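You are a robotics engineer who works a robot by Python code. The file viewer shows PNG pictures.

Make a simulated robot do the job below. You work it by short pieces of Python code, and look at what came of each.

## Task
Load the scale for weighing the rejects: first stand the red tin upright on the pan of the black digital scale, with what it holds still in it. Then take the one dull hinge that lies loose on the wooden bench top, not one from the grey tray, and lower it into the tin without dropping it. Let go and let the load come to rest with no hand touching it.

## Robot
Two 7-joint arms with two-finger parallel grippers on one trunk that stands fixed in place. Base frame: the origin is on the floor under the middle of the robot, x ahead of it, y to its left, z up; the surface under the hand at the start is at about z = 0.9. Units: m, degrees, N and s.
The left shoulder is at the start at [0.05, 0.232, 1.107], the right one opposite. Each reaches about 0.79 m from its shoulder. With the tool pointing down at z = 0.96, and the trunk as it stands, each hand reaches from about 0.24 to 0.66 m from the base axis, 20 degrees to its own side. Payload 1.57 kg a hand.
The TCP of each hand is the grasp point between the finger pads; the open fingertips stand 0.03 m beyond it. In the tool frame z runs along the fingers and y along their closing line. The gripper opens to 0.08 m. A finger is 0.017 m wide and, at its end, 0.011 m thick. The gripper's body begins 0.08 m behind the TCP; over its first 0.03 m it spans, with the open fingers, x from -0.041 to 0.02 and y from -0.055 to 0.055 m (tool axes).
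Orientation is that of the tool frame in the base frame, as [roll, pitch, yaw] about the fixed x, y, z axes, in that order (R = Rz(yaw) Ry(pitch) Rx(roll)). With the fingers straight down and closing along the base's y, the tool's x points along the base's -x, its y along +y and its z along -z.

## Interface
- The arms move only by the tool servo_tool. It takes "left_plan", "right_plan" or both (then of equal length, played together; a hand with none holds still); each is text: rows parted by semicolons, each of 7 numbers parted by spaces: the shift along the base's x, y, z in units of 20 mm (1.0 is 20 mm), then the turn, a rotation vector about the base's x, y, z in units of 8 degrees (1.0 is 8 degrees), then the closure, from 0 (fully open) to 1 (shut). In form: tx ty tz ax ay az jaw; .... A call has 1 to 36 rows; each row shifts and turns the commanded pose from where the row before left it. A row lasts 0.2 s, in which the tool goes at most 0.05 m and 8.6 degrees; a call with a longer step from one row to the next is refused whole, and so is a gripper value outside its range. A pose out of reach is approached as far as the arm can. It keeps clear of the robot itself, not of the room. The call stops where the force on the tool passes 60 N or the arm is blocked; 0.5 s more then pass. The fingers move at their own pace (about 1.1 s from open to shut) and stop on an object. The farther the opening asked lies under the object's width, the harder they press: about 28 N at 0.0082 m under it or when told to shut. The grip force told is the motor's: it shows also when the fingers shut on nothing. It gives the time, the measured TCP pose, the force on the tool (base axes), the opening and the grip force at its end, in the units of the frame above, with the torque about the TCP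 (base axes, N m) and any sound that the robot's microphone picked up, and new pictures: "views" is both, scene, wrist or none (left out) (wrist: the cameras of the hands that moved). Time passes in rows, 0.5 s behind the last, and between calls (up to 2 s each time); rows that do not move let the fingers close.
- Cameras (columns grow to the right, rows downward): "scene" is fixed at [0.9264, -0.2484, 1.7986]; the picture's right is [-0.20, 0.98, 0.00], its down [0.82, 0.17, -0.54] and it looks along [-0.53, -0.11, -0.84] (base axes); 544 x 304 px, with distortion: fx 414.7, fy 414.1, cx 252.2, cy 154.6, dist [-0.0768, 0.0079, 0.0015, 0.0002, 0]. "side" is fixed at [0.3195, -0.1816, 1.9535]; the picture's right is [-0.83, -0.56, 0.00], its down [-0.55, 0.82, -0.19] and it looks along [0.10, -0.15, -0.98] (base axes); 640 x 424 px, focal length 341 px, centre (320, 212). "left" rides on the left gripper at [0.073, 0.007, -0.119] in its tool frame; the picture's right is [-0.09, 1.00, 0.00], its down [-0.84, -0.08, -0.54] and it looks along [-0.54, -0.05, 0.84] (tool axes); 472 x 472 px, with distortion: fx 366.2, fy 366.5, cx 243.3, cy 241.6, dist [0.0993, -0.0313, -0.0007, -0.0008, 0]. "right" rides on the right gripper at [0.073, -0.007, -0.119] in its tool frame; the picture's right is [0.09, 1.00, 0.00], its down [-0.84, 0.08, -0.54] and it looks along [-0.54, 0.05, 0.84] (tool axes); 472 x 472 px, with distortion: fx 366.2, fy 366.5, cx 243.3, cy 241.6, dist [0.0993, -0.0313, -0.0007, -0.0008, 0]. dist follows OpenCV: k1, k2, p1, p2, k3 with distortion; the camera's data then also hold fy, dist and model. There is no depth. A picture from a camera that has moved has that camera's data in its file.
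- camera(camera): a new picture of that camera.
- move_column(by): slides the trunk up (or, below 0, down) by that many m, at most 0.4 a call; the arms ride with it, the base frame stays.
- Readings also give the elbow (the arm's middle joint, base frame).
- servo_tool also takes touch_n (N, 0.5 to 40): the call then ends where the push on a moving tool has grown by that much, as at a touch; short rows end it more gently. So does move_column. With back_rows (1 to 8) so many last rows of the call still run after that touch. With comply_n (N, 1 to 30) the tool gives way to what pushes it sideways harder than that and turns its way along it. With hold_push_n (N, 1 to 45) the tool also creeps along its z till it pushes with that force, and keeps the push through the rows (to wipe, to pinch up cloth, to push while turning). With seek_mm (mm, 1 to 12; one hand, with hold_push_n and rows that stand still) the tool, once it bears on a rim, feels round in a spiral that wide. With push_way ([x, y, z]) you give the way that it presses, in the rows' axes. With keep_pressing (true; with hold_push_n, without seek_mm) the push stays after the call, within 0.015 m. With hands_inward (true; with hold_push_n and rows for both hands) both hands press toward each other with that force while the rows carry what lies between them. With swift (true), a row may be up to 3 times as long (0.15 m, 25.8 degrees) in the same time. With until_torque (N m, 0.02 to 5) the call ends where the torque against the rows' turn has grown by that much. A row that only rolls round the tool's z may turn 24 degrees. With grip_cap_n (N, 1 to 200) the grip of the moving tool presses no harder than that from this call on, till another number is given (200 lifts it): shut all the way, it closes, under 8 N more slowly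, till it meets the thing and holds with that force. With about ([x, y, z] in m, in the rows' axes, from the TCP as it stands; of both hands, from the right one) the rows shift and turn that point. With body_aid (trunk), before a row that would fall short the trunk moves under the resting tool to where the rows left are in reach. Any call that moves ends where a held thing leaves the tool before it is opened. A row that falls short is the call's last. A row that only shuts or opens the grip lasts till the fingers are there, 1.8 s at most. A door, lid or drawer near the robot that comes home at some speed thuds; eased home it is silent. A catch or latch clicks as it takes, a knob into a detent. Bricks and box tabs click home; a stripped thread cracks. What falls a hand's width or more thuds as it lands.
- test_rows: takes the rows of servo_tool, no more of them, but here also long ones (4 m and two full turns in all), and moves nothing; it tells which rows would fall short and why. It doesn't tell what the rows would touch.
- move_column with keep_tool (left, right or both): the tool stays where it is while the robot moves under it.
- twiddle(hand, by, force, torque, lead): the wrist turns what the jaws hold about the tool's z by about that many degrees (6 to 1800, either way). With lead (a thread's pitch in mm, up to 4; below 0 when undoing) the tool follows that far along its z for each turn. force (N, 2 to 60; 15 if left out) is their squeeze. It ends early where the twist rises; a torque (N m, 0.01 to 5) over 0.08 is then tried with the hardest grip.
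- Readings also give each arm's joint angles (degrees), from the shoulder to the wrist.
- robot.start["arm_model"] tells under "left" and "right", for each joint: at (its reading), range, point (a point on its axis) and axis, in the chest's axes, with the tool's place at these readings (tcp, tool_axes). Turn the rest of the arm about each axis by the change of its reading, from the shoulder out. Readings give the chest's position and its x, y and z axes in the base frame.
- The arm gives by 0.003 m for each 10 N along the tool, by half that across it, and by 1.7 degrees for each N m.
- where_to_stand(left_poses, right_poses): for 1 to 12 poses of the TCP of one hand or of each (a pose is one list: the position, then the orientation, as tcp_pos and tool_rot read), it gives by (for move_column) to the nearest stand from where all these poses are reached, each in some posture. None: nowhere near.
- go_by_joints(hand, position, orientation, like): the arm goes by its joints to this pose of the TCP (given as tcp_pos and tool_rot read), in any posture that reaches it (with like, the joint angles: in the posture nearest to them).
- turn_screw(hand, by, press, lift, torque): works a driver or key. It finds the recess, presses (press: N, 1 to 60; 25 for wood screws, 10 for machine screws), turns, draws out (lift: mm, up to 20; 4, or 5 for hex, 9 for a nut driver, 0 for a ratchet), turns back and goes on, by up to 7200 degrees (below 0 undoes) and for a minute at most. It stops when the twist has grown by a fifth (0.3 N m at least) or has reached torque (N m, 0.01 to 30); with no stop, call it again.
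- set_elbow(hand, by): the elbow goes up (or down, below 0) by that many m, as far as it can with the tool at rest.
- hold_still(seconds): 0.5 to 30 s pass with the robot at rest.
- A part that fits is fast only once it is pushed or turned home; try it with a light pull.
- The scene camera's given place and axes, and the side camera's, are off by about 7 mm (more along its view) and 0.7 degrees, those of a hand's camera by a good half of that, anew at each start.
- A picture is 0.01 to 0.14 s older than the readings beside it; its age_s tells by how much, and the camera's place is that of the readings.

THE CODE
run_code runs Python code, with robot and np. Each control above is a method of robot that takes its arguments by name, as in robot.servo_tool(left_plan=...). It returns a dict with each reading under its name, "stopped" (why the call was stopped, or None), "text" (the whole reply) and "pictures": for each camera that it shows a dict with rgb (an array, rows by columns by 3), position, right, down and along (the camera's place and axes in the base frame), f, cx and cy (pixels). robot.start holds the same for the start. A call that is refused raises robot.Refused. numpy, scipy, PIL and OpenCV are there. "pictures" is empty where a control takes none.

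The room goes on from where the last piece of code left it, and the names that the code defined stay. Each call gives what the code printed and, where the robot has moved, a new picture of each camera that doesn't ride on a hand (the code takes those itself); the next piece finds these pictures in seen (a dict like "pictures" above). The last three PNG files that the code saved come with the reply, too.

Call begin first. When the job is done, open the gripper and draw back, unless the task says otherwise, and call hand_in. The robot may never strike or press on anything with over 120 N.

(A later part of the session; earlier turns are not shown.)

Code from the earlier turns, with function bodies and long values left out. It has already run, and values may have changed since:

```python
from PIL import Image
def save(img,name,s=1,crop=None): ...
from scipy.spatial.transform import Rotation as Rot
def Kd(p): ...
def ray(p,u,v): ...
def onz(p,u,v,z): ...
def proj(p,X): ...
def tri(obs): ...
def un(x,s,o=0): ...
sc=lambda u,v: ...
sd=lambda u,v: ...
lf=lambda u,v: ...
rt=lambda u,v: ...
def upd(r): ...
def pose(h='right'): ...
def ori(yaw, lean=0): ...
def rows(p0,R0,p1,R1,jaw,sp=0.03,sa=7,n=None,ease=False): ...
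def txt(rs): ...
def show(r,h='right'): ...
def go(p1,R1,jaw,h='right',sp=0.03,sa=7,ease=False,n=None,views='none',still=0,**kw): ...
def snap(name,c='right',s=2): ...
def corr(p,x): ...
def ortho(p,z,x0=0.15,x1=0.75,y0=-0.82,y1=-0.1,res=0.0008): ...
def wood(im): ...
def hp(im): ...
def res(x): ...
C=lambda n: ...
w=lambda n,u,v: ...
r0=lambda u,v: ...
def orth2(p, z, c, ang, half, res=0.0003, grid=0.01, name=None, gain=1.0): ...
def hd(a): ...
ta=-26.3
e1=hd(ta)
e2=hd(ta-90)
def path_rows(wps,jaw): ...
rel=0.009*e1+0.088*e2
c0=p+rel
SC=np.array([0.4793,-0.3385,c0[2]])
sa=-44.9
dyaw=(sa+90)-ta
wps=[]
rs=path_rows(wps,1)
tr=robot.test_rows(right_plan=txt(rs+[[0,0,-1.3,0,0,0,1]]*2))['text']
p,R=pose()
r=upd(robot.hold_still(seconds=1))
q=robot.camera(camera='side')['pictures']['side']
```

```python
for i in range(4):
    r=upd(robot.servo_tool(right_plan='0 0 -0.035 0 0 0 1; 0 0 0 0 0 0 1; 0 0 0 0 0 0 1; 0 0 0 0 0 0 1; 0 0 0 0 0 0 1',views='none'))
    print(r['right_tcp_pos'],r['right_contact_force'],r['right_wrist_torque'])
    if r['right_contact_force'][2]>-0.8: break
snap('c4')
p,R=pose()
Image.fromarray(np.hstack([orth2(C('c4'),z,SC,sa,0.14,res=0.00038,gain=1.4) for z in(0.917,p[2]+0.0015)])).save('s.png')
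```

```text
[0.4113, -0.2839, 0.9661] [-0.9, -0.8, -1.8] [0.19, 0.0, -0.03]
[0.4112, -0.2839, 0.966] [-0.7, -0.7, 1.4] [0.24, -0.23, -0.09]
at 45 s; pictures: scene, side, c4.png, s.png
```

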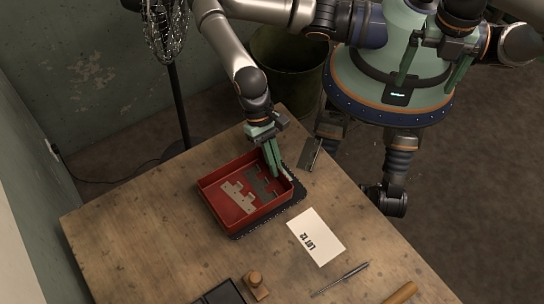

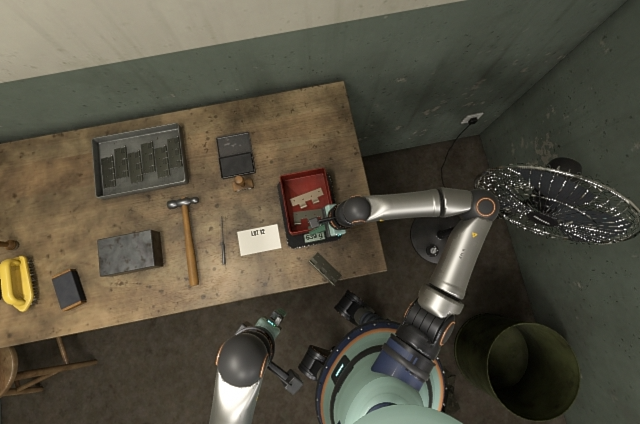

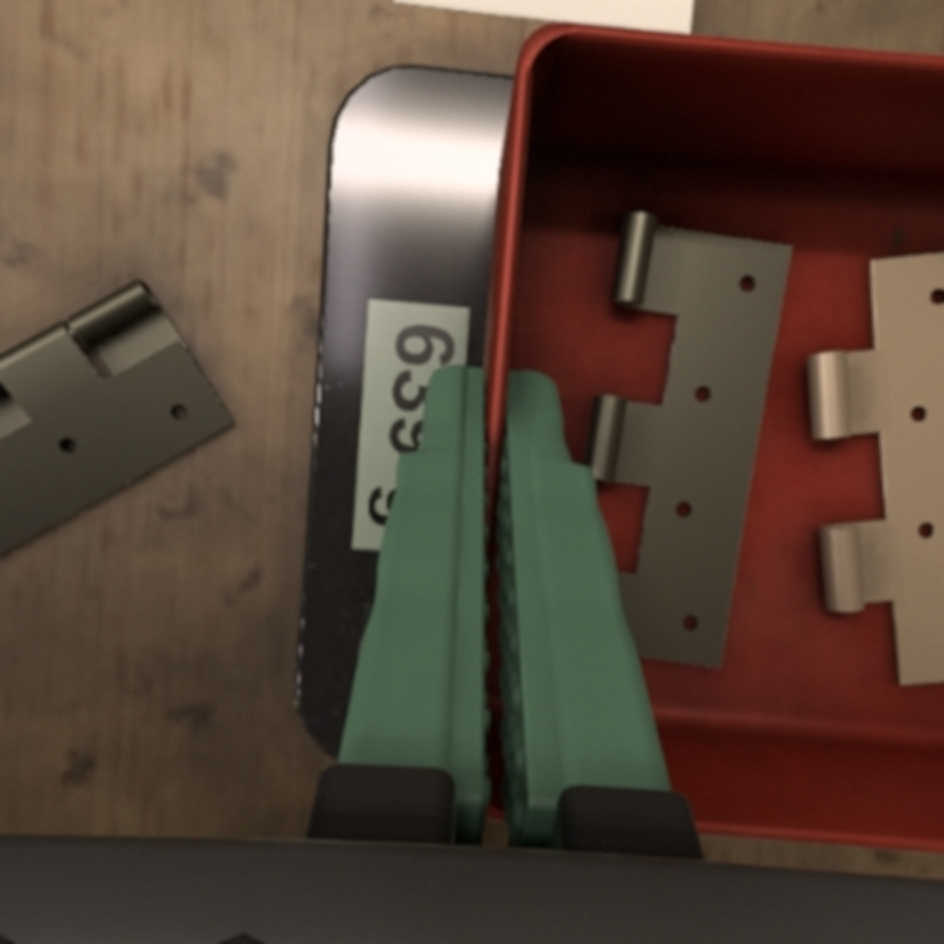

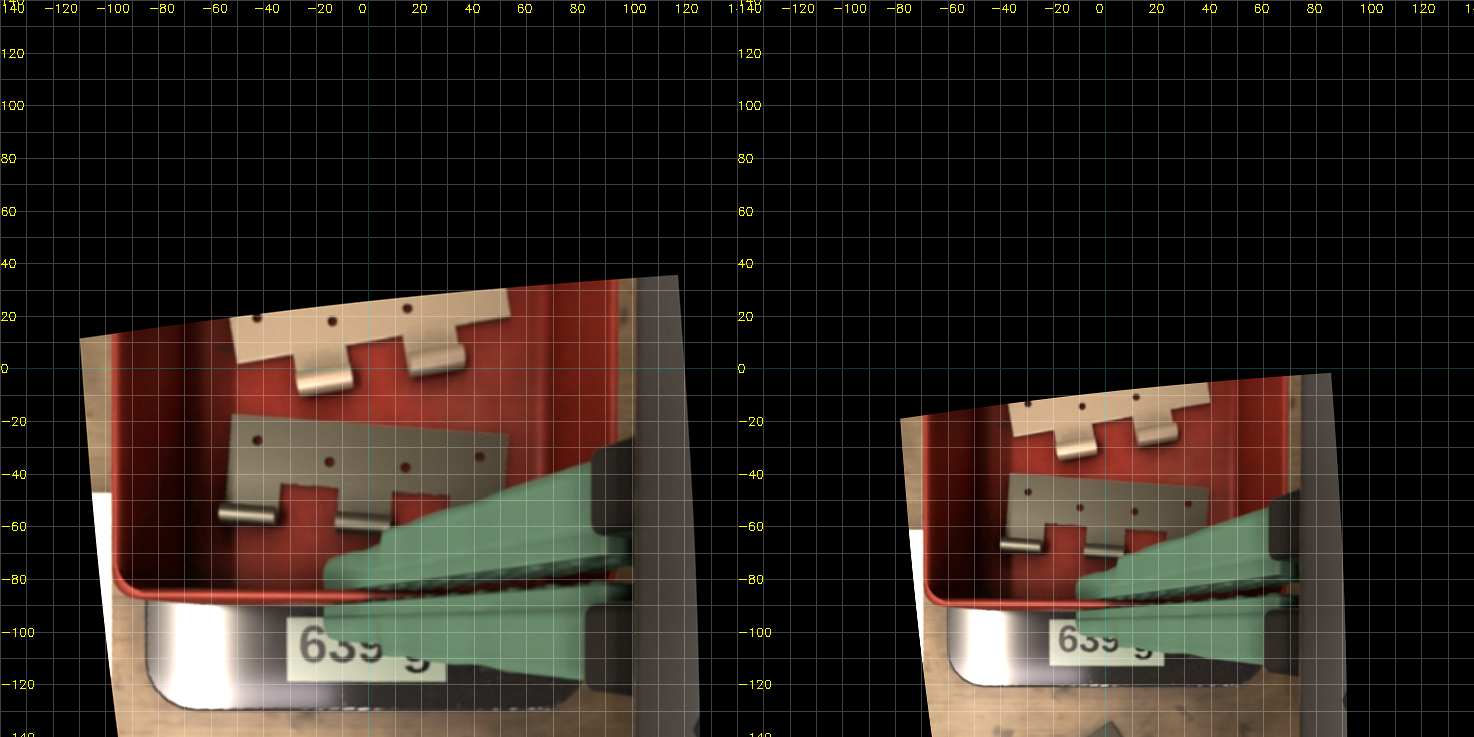

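```python
r=upd(robot.servo_tool(right_plan='0 0 0.02 0 0 0 1; 0 0 0 0 0 0 0.93; 0 0 0 0 0 0 0.85; 0 0 0 0 0 0 0.72; 0 0 0 0 0 0 0.72; 0 0 0 0 0 0 0.72',views='none'));show(r)
p,R=pose()
go(p+[0,0,0.06],None,0.72,n=8,ease=True,still=1)
p,R=pose()
go(p+[0,0,0.07],None,0.0,n=6,ease=True,still=3)
snap('c5')
q=robot.camera(camera='side')['pictures']['side'];save(q['rgb'],'sd.png',6,(250,150,380,290))
```

```text
t 46.3 stop None pos [0.4122, -0.2829, 0.9643] rot [-180.0, -29.9, 44.9] F [0.8, 0.1, 0.3] T [-0.02, 0.0, 0.01] w 0.022 gf 0.1 
  q [-31.3, 102.4, 33.4, 122.0, -76.2, 55.9, -8.0] elb [0.1032, -0.5147, 1.1642] chest [-0.0007, 0.0009, 1.1103]
   ["right joints allow a turn about the tool's z of: [240.0, -160.0]"]
t 48.2 stop None pos [0.4096, -0.2824, 1.0243] rot [-180.0, -29.9, 44.9] F [0.3, 0.4, -0.8] T [0.02, -0.02, -0.02] w 0.022 gf 0.1 
  q [-24.6, 104.8, 37.2, 119.3, -68.3, 63.9, -8.3] elb [0.1002, -0.5147, 1.1809] chest [-0.0007, 0.0009, 1.1103]
   ["right joints allow a turn about the tool's z of: [220.0, -160.0]"]
t 50.1 stop None pos [0.4117, -0.2819, 1.0938] rot [180.0, -29.9, 44.9] F [-0.4, 0.9, 0.7] T [0.0, 0.0, 0.0] w 0.0801 gf 0.1 
  q [-18.8, 109.9, 41.5, 112.9, -59.0, 71.7, -9.4] elb [0.1012, -0.5032, 1.2113] chest [-0.0007, 0.0009, 1.1103]
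   ["right joints allow a turn about the tool's z of: [220.0, -160.0]"]
at 50 s; pictures: scene, side, c5.png, sd.png
```

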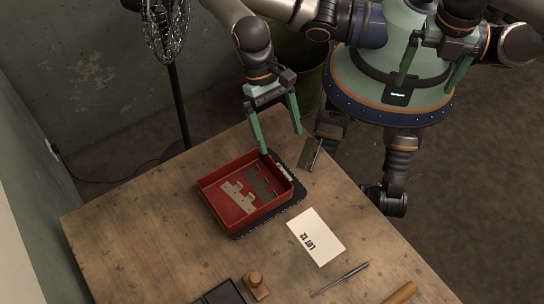

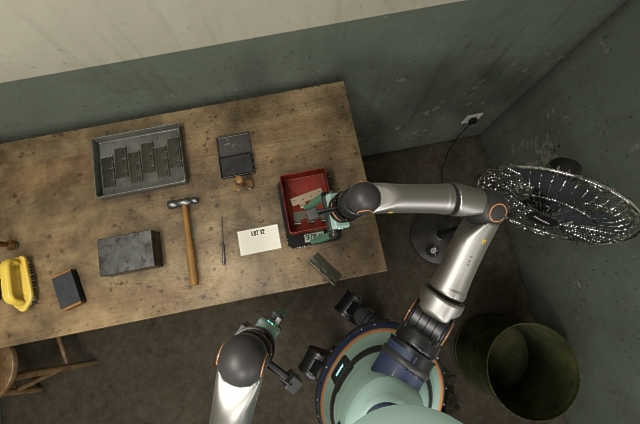

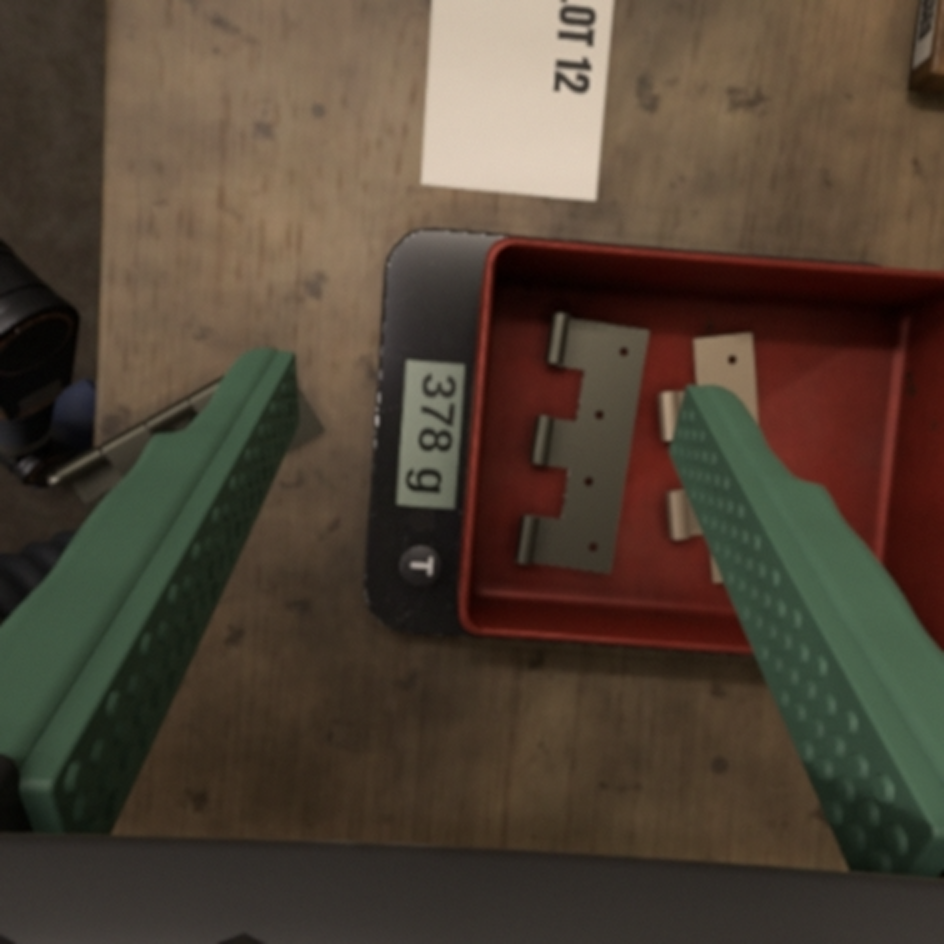

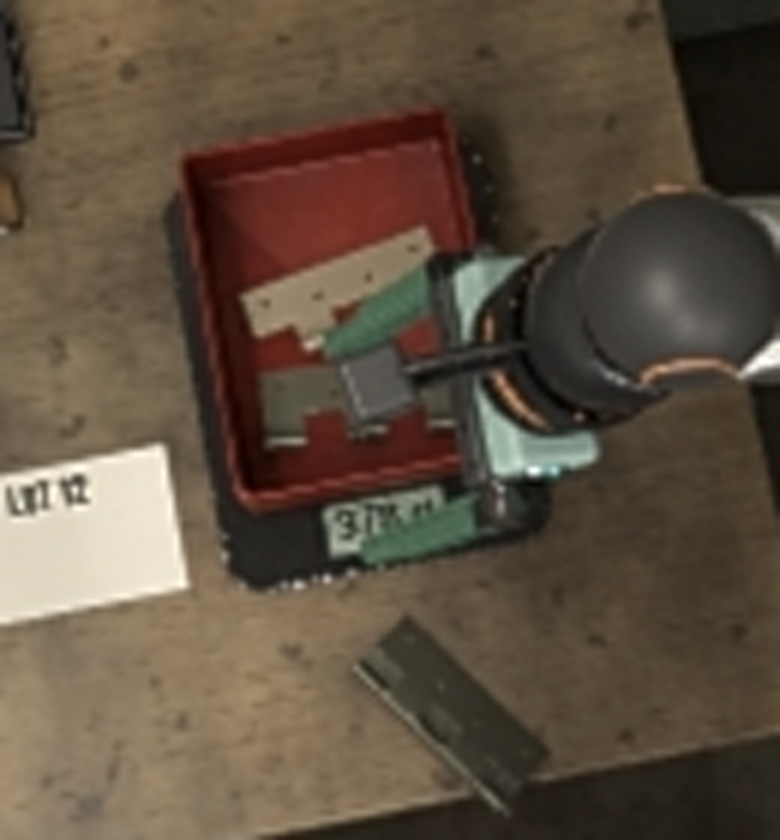

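```python
p,R=pose()
Rh=ori(-10,0);ph=np.array([0.325,-0.205,1.05])
print(robot.test_rows(right_plan=txt(rows(p,R,ph,Rh,0)+rows(ph,Rh,[0.322,-0.204,0.931],Rh,0)))['text'])
go(ph,Rh,0,ease=True,still=3)
snap('d1')
go([0.325,-0.205,0.99],Rh,0,ease=True,sp=0.02,still=3)
snap('d2')
hc=(0.32,-0.205)
Image.fromarray(np.hstack([orth2(C(n),0.905,hc,-10,0.07,res=0.00027,gain=1.6) for n in('d2','a5','c1')])).save('h.png')
```

```text
every row is in reach
t 53.6 stop None pos [0.3239, -0.2054, 1.0492] rot [-179.7, -0.2, -9.6] F [-0.2, -0.2, 0.0] T [0.01, -0.02, 0.02] w 0.0801 gf 0.0 
  q [-21.7, 136.7, 42.7, 122.7, -47.7, 76.4, 63.6] elb [0.1454, -0.4259, 1.3129] chest [-0.0007, 0.0009, 1.1103]
   ["right joints allow a turn about the tool's z of: [110.0, -250.0]"]
t 55.3 stop None pos [0.3255, -0.2051, 0.9896] rot [-180.0, 0.4, -10.1] F [0.3, 0.5, -0.3] T [0.0, -0.02, 0.0] w 0.0801 gf 0.1 
  q [-29.7, 136.1, 40.9, 127.4, -56.6, 68.7, 68.8] elb [0.1735, -0.4285, 1.295] chest [-0.0007, 0.0009, 1.1099]
   ["right joints allow a turn about the tool's z of: [110.0, -250.0]"]
at 55 s; pictures: scene, side, d1.png, d2.png, h.png
```

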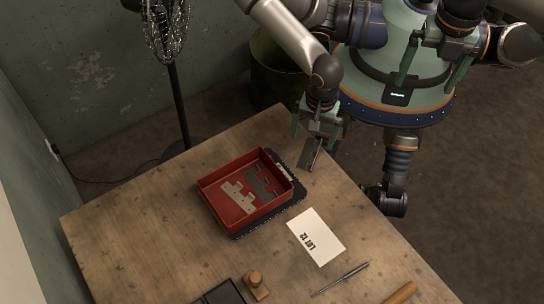

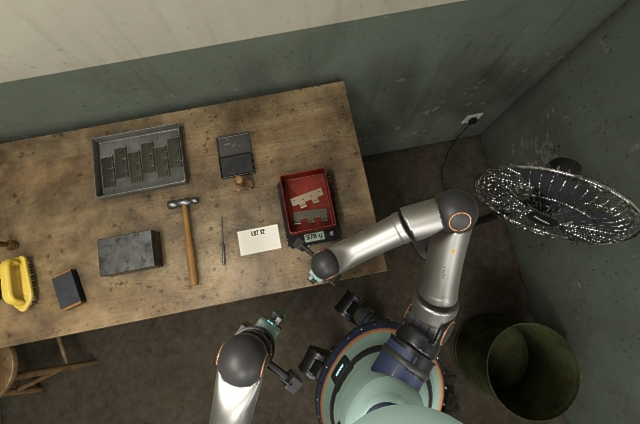

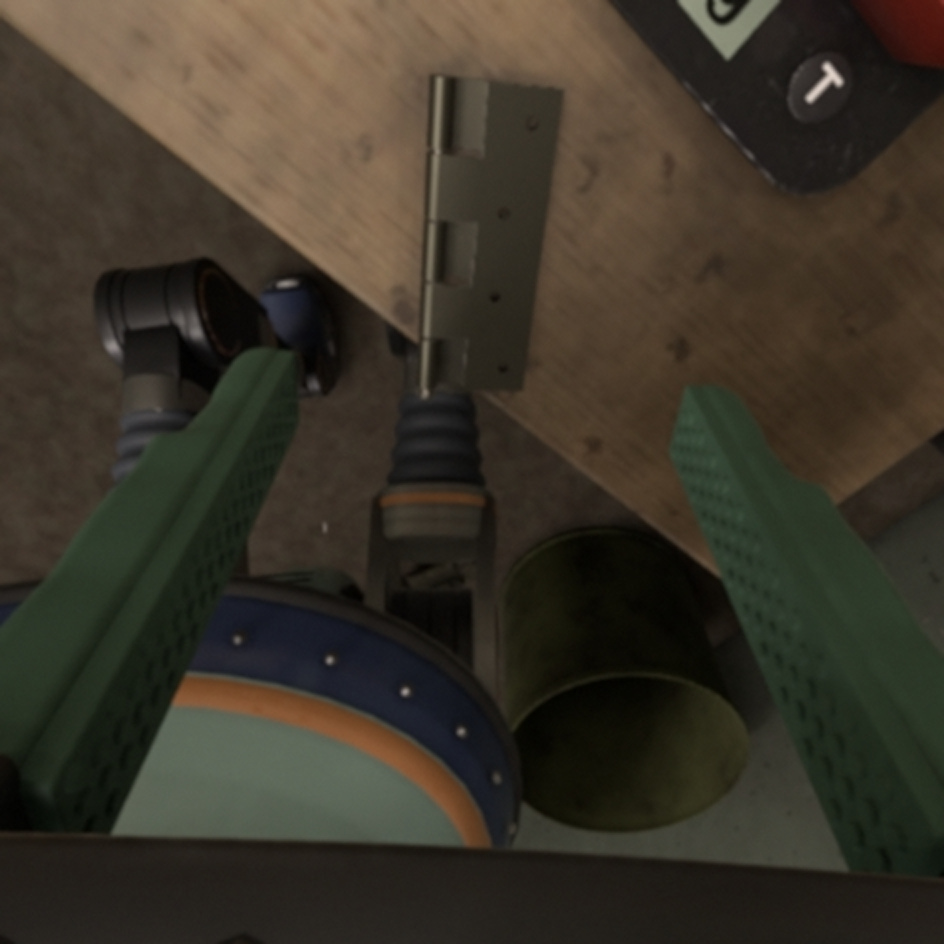

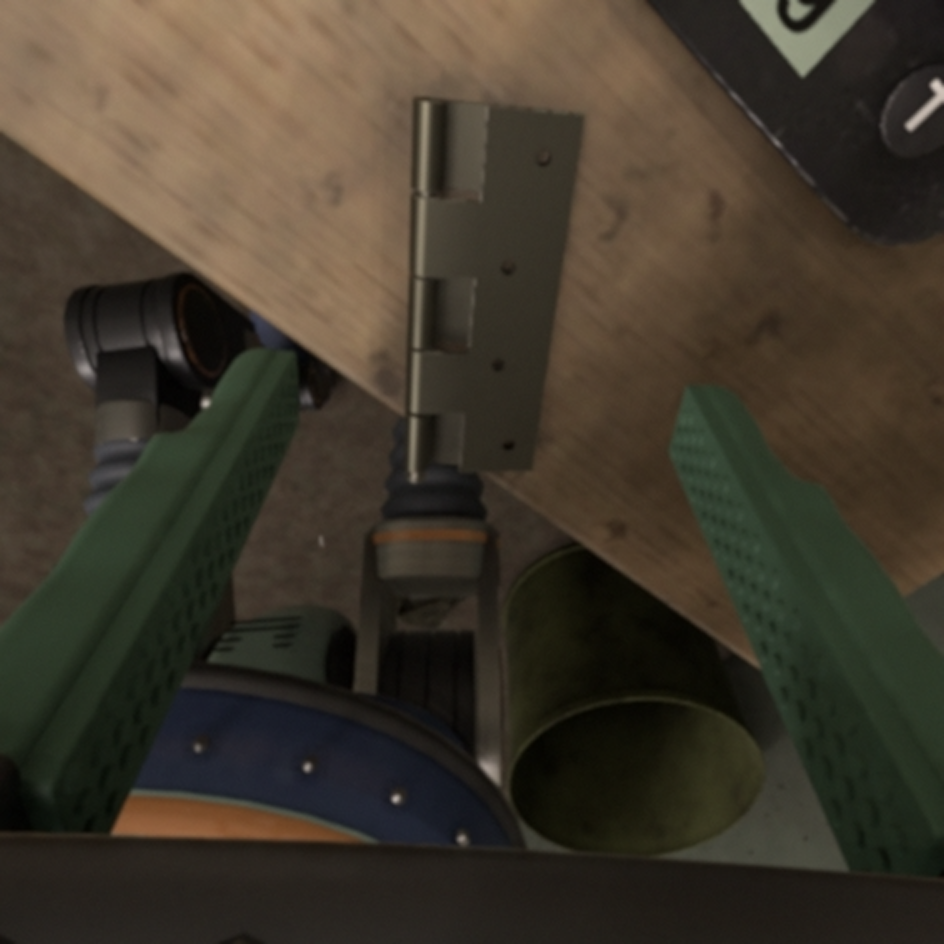

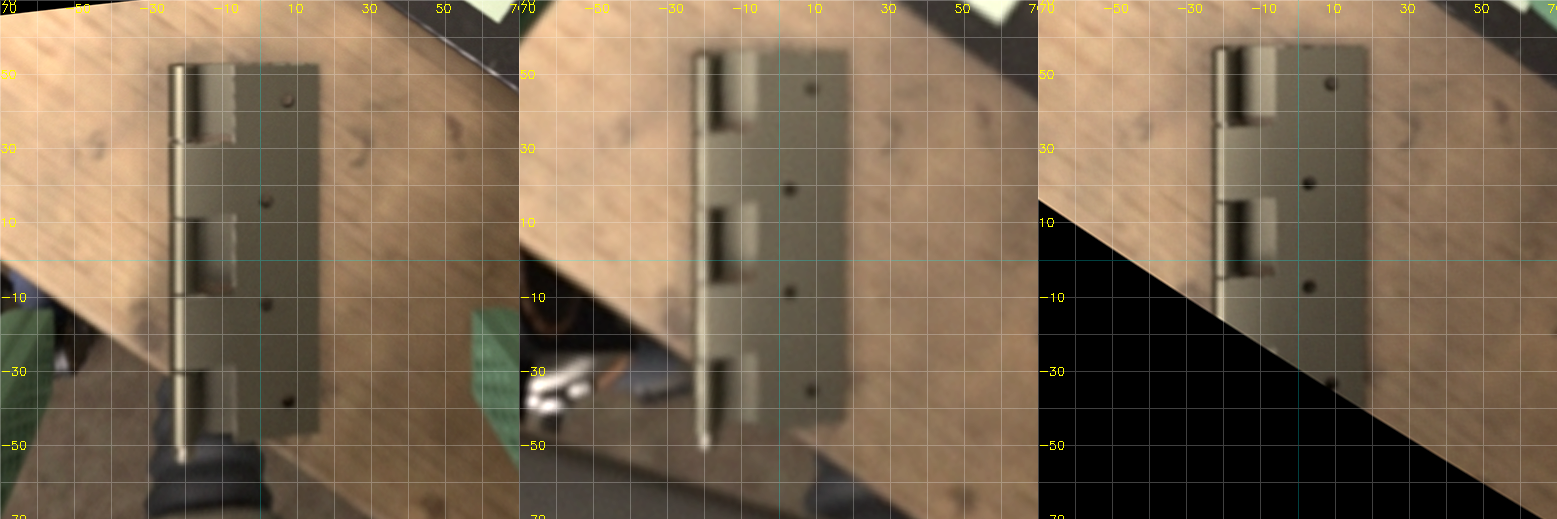

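```python
h1=hd(-10);h2=hd(-100)
HC=np.array([hc[0],hc[1],0])+0.003*h1-0.0032*h2
print(HC)
go([HC[0],HC[1],0.948],Rh,0.22,ease=True,sp=0.012,still=3)
snap('d3')
p,R=pose()
im=orth2(C('d3'),0.904,p[:2],-10,0.07,res=0.00018,gain=1.6)
im2=orth2(C('d3'),p[2]-0.03,p[:2],-10,0.07,res=0.00018,gain=1.6)
Image.fromarray(np.hstack([im,im2])).save('h.png')
```

```text
[ 0.3235 -0.2024  0.    ]
t 57.2 stop None pos [0.3233, -0.203, 0.9493] rot [-179.9, -0.1, -10.0] F [0.6, 0.5, 0.0] T [0.0, -0.02, -0.02] w 0.0618 gf 0.0 
  q [-37.7, 135.1, 41.7, 130.4, -65.8, 64.6, 74.7] elb [0.1954, -0.4317, 1.2743] chest [0.0008, 0.0006, 1.1111]
   ["right joints allow a turn about the tool's z of: [100.0, -250.0]"]
at 57 s; pictures: scene, side, d3.png, h.png
```

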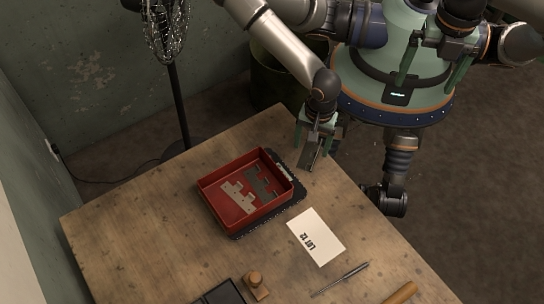

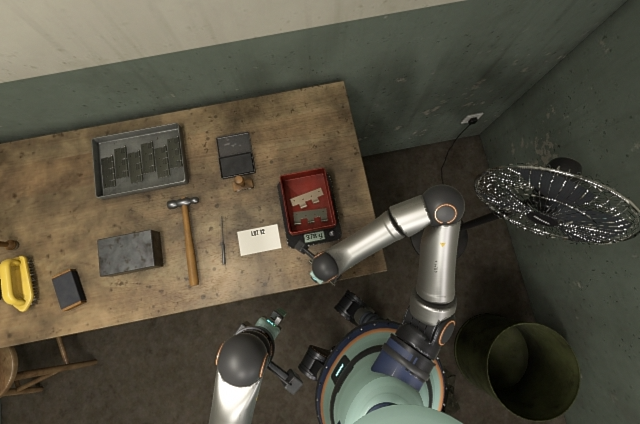

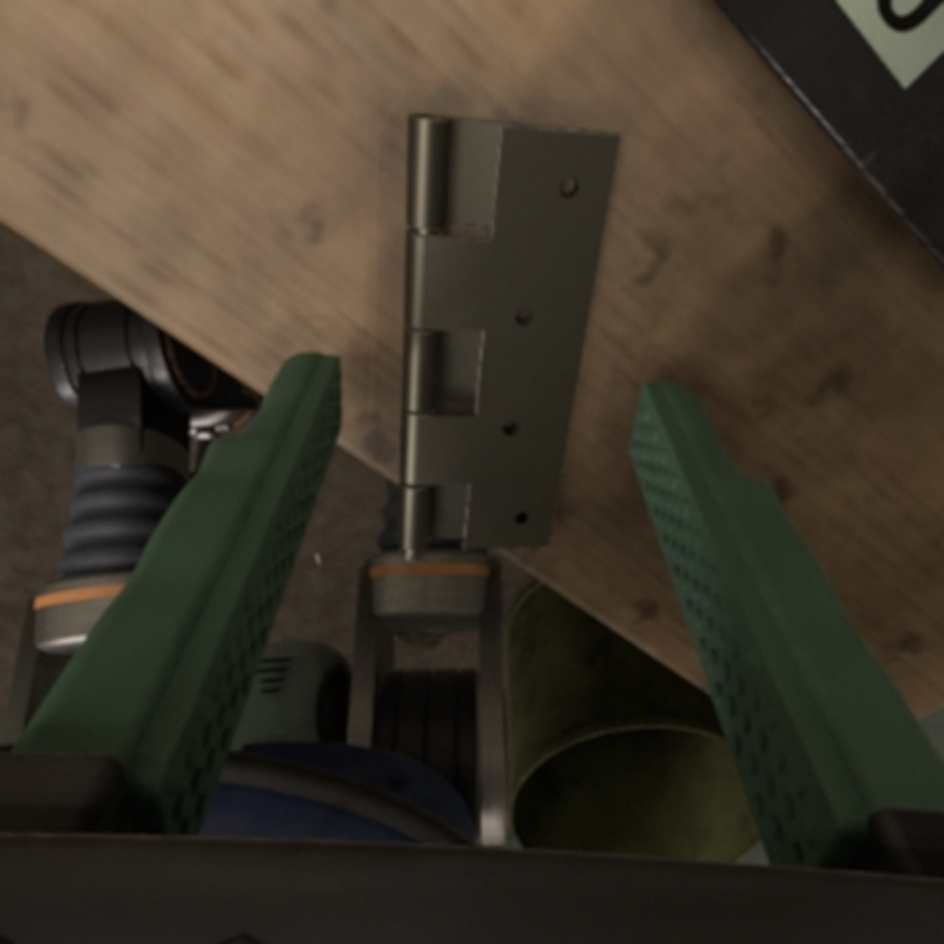

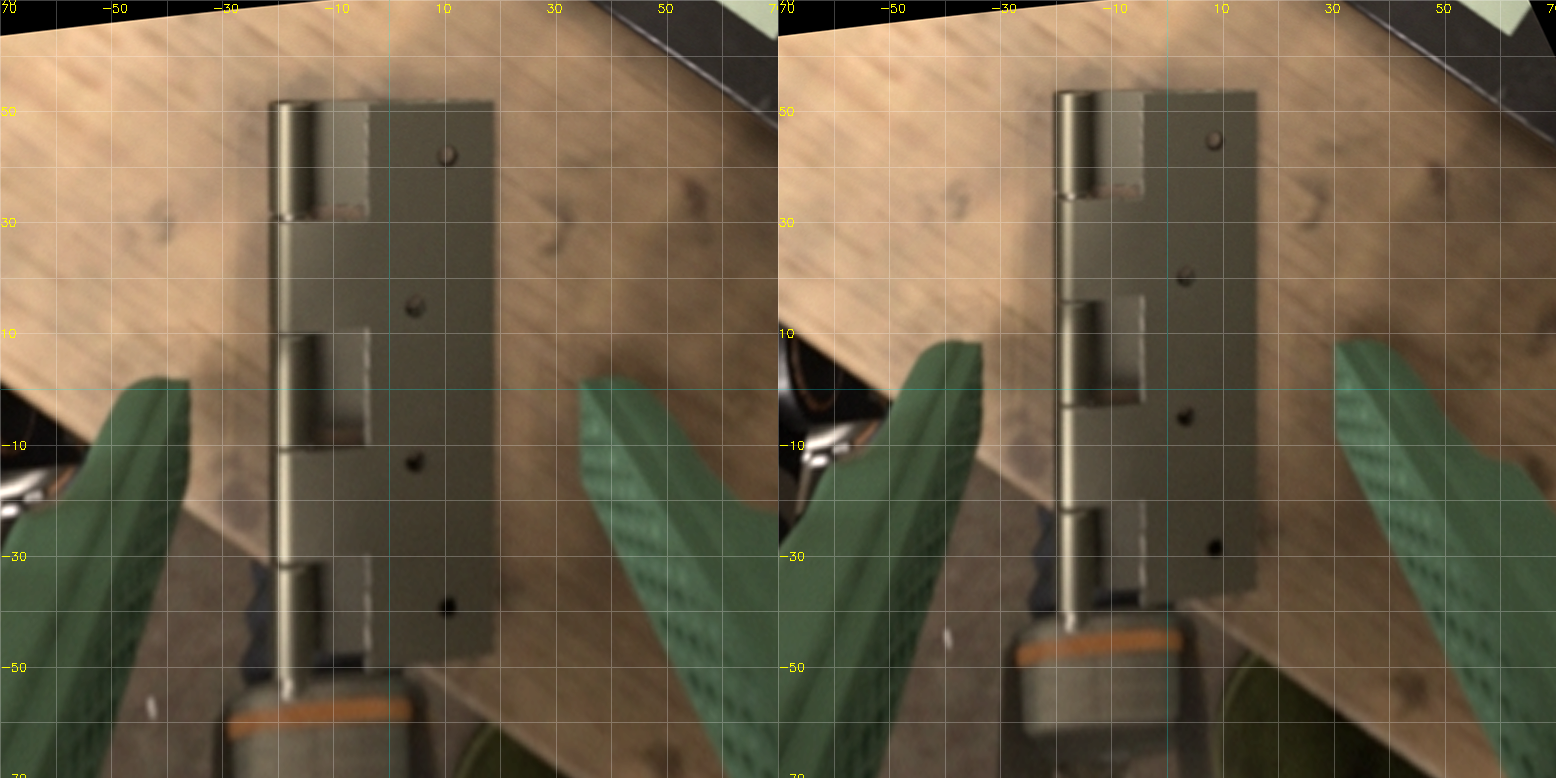

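```python
p,R=pose()
go(p+[0,0,-0.013],None,0.22,n=4,touch_n=3)
p,R=pose()
r=go(p+[0,0,-0.012],None,0.22,n=12,touch_n=2.5)
r=upd(robot.hold_still(seconds=0.6));show(r)
snap('d4')
```

```text
t 58.4 stop None pos [0.3245, -0.2029, 0.9359] rot [-179.9, -0.1, -10.0] F [-0.3, 0.2, 0.9] T [-0.02, -0.03, 0.01] w 0.0618 gf 0.0 
  q [-39.4, 135.6, 40.4, 130.8, -68.2, 62.4, 75.8] elb [0.2017, -0.428, 1.27] chest [0.0007, 0.0007, 1.1111]
   ["right joints allow a turn about the tool's z of: [100.0, -250.0]"]
t 60.6 stop stopped in row 8 (right hand): the force on the tool changed by as much as was asked; the commanded pose now lies on the row's line, as far along as the tool got pos [0.3245, -0.2005, 0.9295] rot [-179.9, -0.1, -10.0] F [-0.6, -1.1, 0.5] T [-0.04, 0.01, -0.01] w 0.0618 gf 0.1 
  q [-40.2, 136.2, 40.0, 130.8, -69.0, 61.4, 76.3] elb [0.2063, -0.4277, 1.2679] chest [0.0007, 0.0007, 1.1111]
   ["right joints allow a turn about the tool's z of: [100.0, -250.0]", "stopped in row 8 (right hand): the force on the tool changed by as much as was asked; the commanded pose now lies on the row's line, as far along as the tool got"]
t 61.2 stop None pos [0.3245, -0.2005, 0.9295] rot [-179.9, -0.1, -10.0] F [0.9, -0.7, 0.1] T [-0.05, 0.0, 0.03] w 0.0618 gf 0.1 
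  q [-40.2, 136.2, 40.0, 130.9, -69.0, 61.4, 76.3] elb [0.2045, -0.4238, 1.2711] chest [0.0007, 0.0007, 1.1111]
at 61 s; pictures: scene, side, d4.png
```

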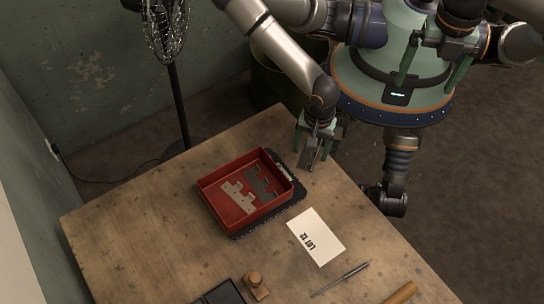

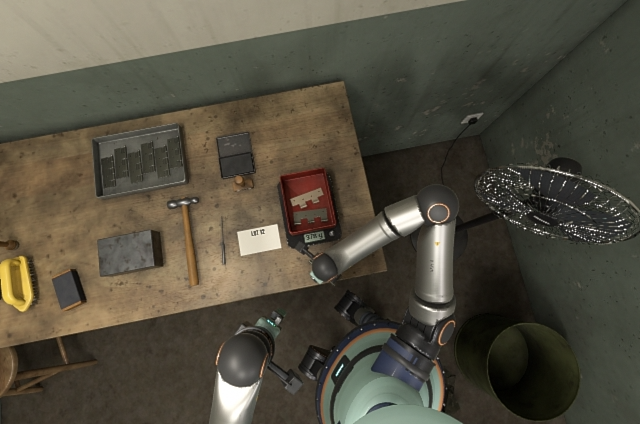

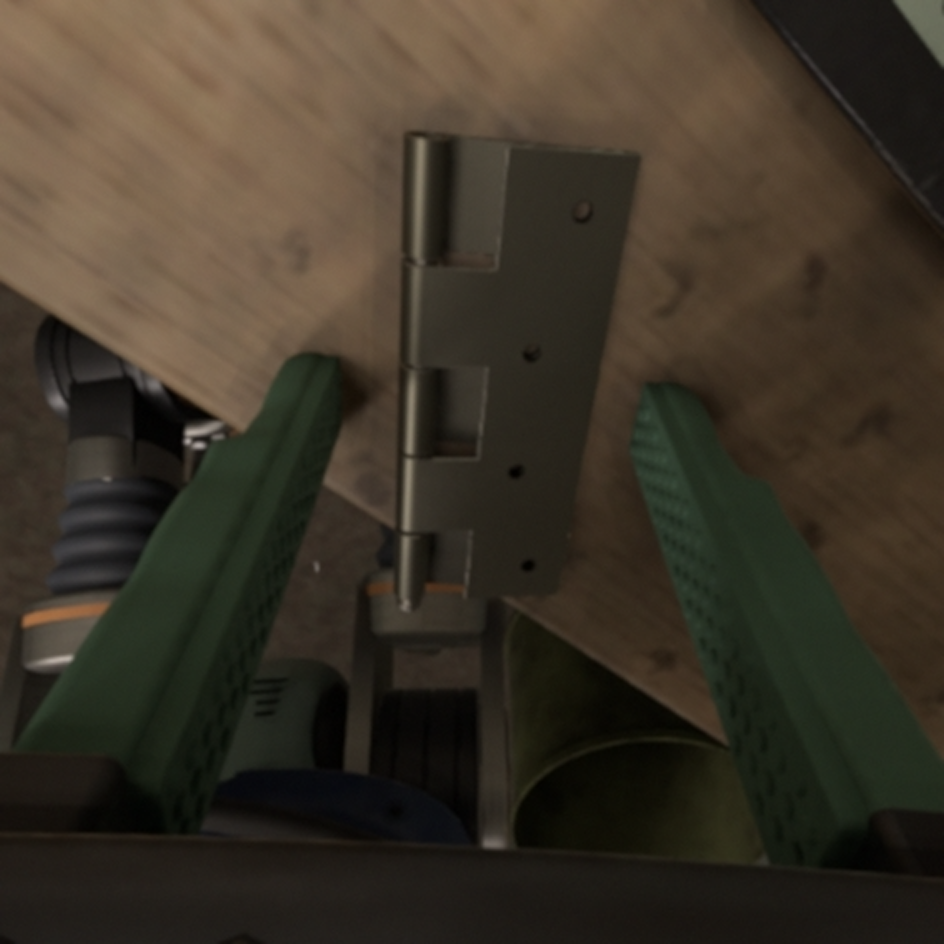

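```python
d=(0.0007*h2+[0,0,0.0003])/0.02
r=upd(robot.servo_tool(right_plan=txt([list(d)+[0,0,0,0.22]]+[[0]*6+[j] for j in(0.35,0.45,0.55,0.7,1,1,1)]),grip_cap_n=20,views='none'));show(r)
snap('d5')
if 0.034<r['right_grip_width']<0.045:
    p,R=pose();Hgrip=(p.copy(),R)
    go(p+[0,0,0.015],None,1,n=8,ease=True,still=3)
    r=upd(robot.hold_still(seconds=1));show(r)
    snap('d6')
```

```text
t 63.3 stop None pos [0.3233, -0.203, 0.9304] rot [180.0, -0.1, -10.0] F [-0.7, 0.9, 0.3] T [-0.02, 0.01, 0.01] w 0.0408 gf 16.9 
  q [-39.8, 135.9, 39.9, 131.0, -68.9, 61.6, 76.2] elb [0.2017, -0.4283, 1.2694] chest [0.0007, 0.0007, 1.1111]
   ["right joints allow a turn about the tool's z of: [100.0, -250.0]"]
t 64.5 stop stopped in row 4 (right hand): the held thing left the tool; the commanded pose is now the measured one pos [0.3235, -0.2022, 0.9352] rot [180.0, -0.1, -10.0] F [0.4, 1.7, 3.5] T [-0.05, 0.05, 0.03] w 0.0212 gf 5.3 
  q [-39.1, 135.7, 40.1, 130.9, -68.1, 62.2, 75.7] elb [0.202, -0.4291, 1.271] chest [0.0007, 0.0008, 1.1111]
   ["right joints allow a turn about the tool's z of: [100.0, -250.0]", 'stopped in row 4 (right hand): the held thing left the tool; the commanded pose is now the measured one']
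t 65.6 stop None pos [0.3241, -0.2026, 0.9367] rot [-180.0, -0.3, -10.0] F [0.2, -1.0, 7.1] T [-0.06, 0.07, -0.02] w 0.0074 gf 22.7 
  q [-38.9, 135.8, 40.2, 130.9, -68.0, 62.3, 75.7] elb [0.2023, -0.4292, 1.2701] chest [0.0003, 0.0008, 1.1111]
at 66 s; pictures: scene, side, d5.png, d6.png
```

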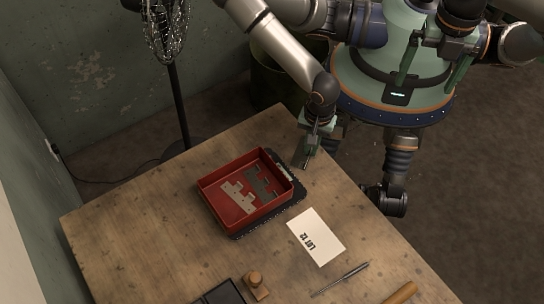

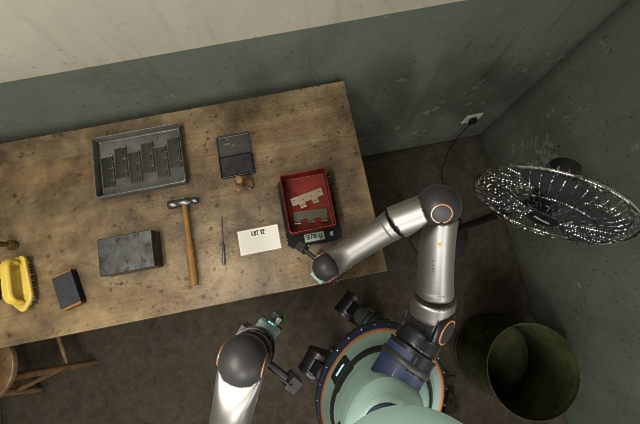

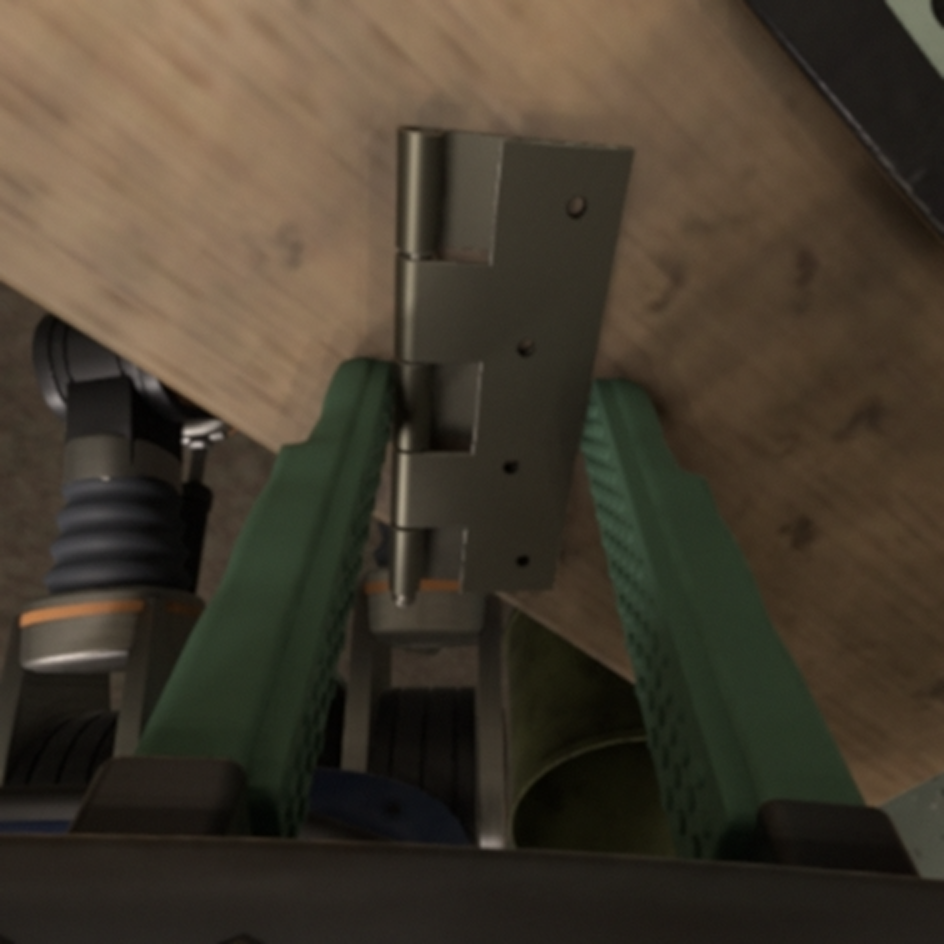

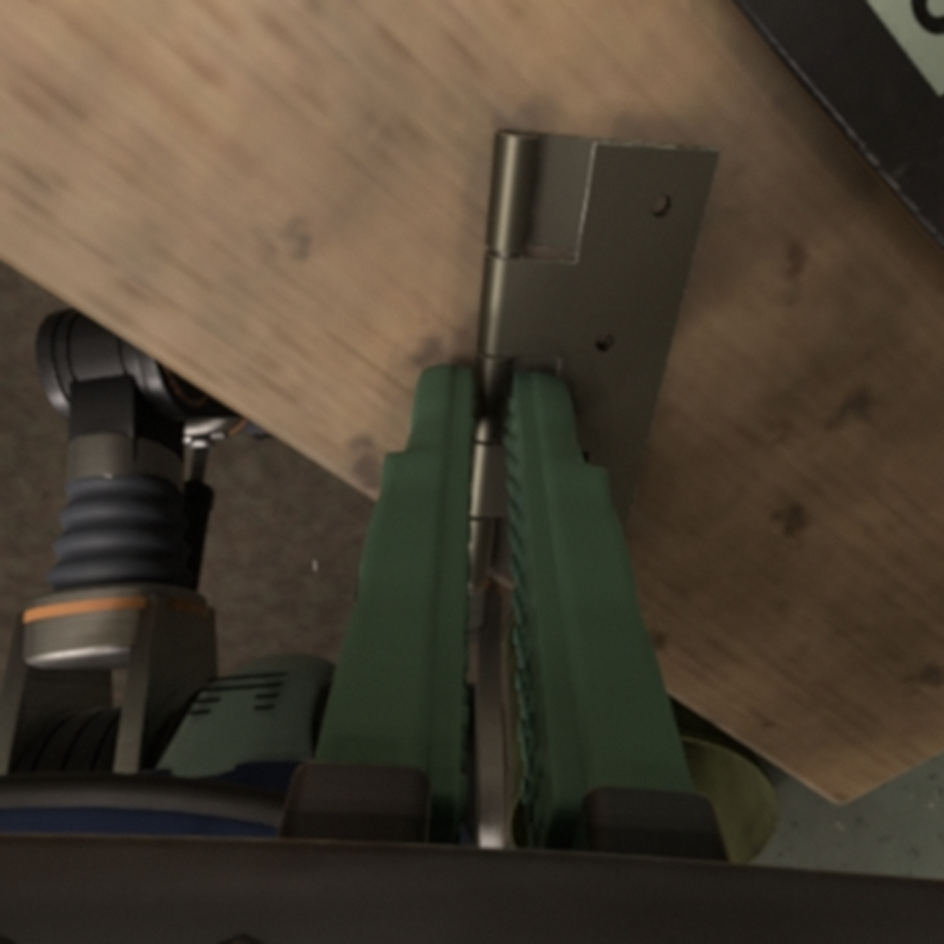

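```python
r=upd(robot.servo_tool(right_plan='0 0 0 0 0 0 0.88; 0 0 0.03 0 0 0 0.85; 0 0 0.03 0 0 0 0.82; 0 0 0.03 0 0 0 0.8; 0 0 0 0 0 0 0.8; 0 0 0 0 0 0 0.8',views='none'));show(r)
snap('e0')
p,R=pose()
go(p+[0,0,0.015],None,0.8,n=6,ease=True,still=1)
p,R=pose()
go(p+0.017*h2,Rh,0.22,n=4,ease=True,still=4)
snap('e1')
p,R=pose()
im=orth2(C('e1'),0.904,p[:2],-10,0.07,res=0.00018,gain=1.6,name='h.png')
```

```text
t 67.4 stop None pos [0.3235, -0.2034, 0.9378] rot [-180.0, -0.3, -10.0] F [0.4, 0.2, 1.9] T [-0.04, 0.0, -0.01] w 0.0165 gf 0.2 
  q [-38.7, 135.7, 40.0, 131.0, -68.0, 62.3, 75.6] elb [0.2021, -0.4312, 1.2721] chest [0.0006, 0.0008, 1.1111]
   ["right joints allow a turn about the tool's z of: [100.0, -250.0]"]
t 69.0 stop None pos [0.3246, -0.2032, 0.952] rot [-180.0, -0.3, -10.0] F [-0.2, -1.1, 0.2] T [-0.01, 0.01, -0.01] w 0.0165 gf 0.0 
  q [-36.7, 135.3, 41.1, 130.5, -65.3, 64.3, 74.4] elb [0.1928, -0.4301, 1.2789] chest [0.0007, 0.0007, 1.1111]
   ["right joints allow a turn about the tool's z of: [100.0, -250.0]"]
t 70.7 stop None pos [0.3222, -0.2208, 0.9517] rot [179.9, 0.2, -10.1] F [-0.1, -0.1, -1.1] T [-0.01, -0.02, 0.01] w 0.0621 gf 0.1 
  q [-35.0, 131.7, 38.8, 130.9, -66.0, 66.2, 71.7] elb [0.1833, -0.444, 1.2668] chest [0.0007, 0.0007, 1.1111]
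   ["right joints allow a turn about the tool's z of: [110.0, -250.0]"]
at 71 s; pictures: scene, side, e0.png, e1.png, h.png
```

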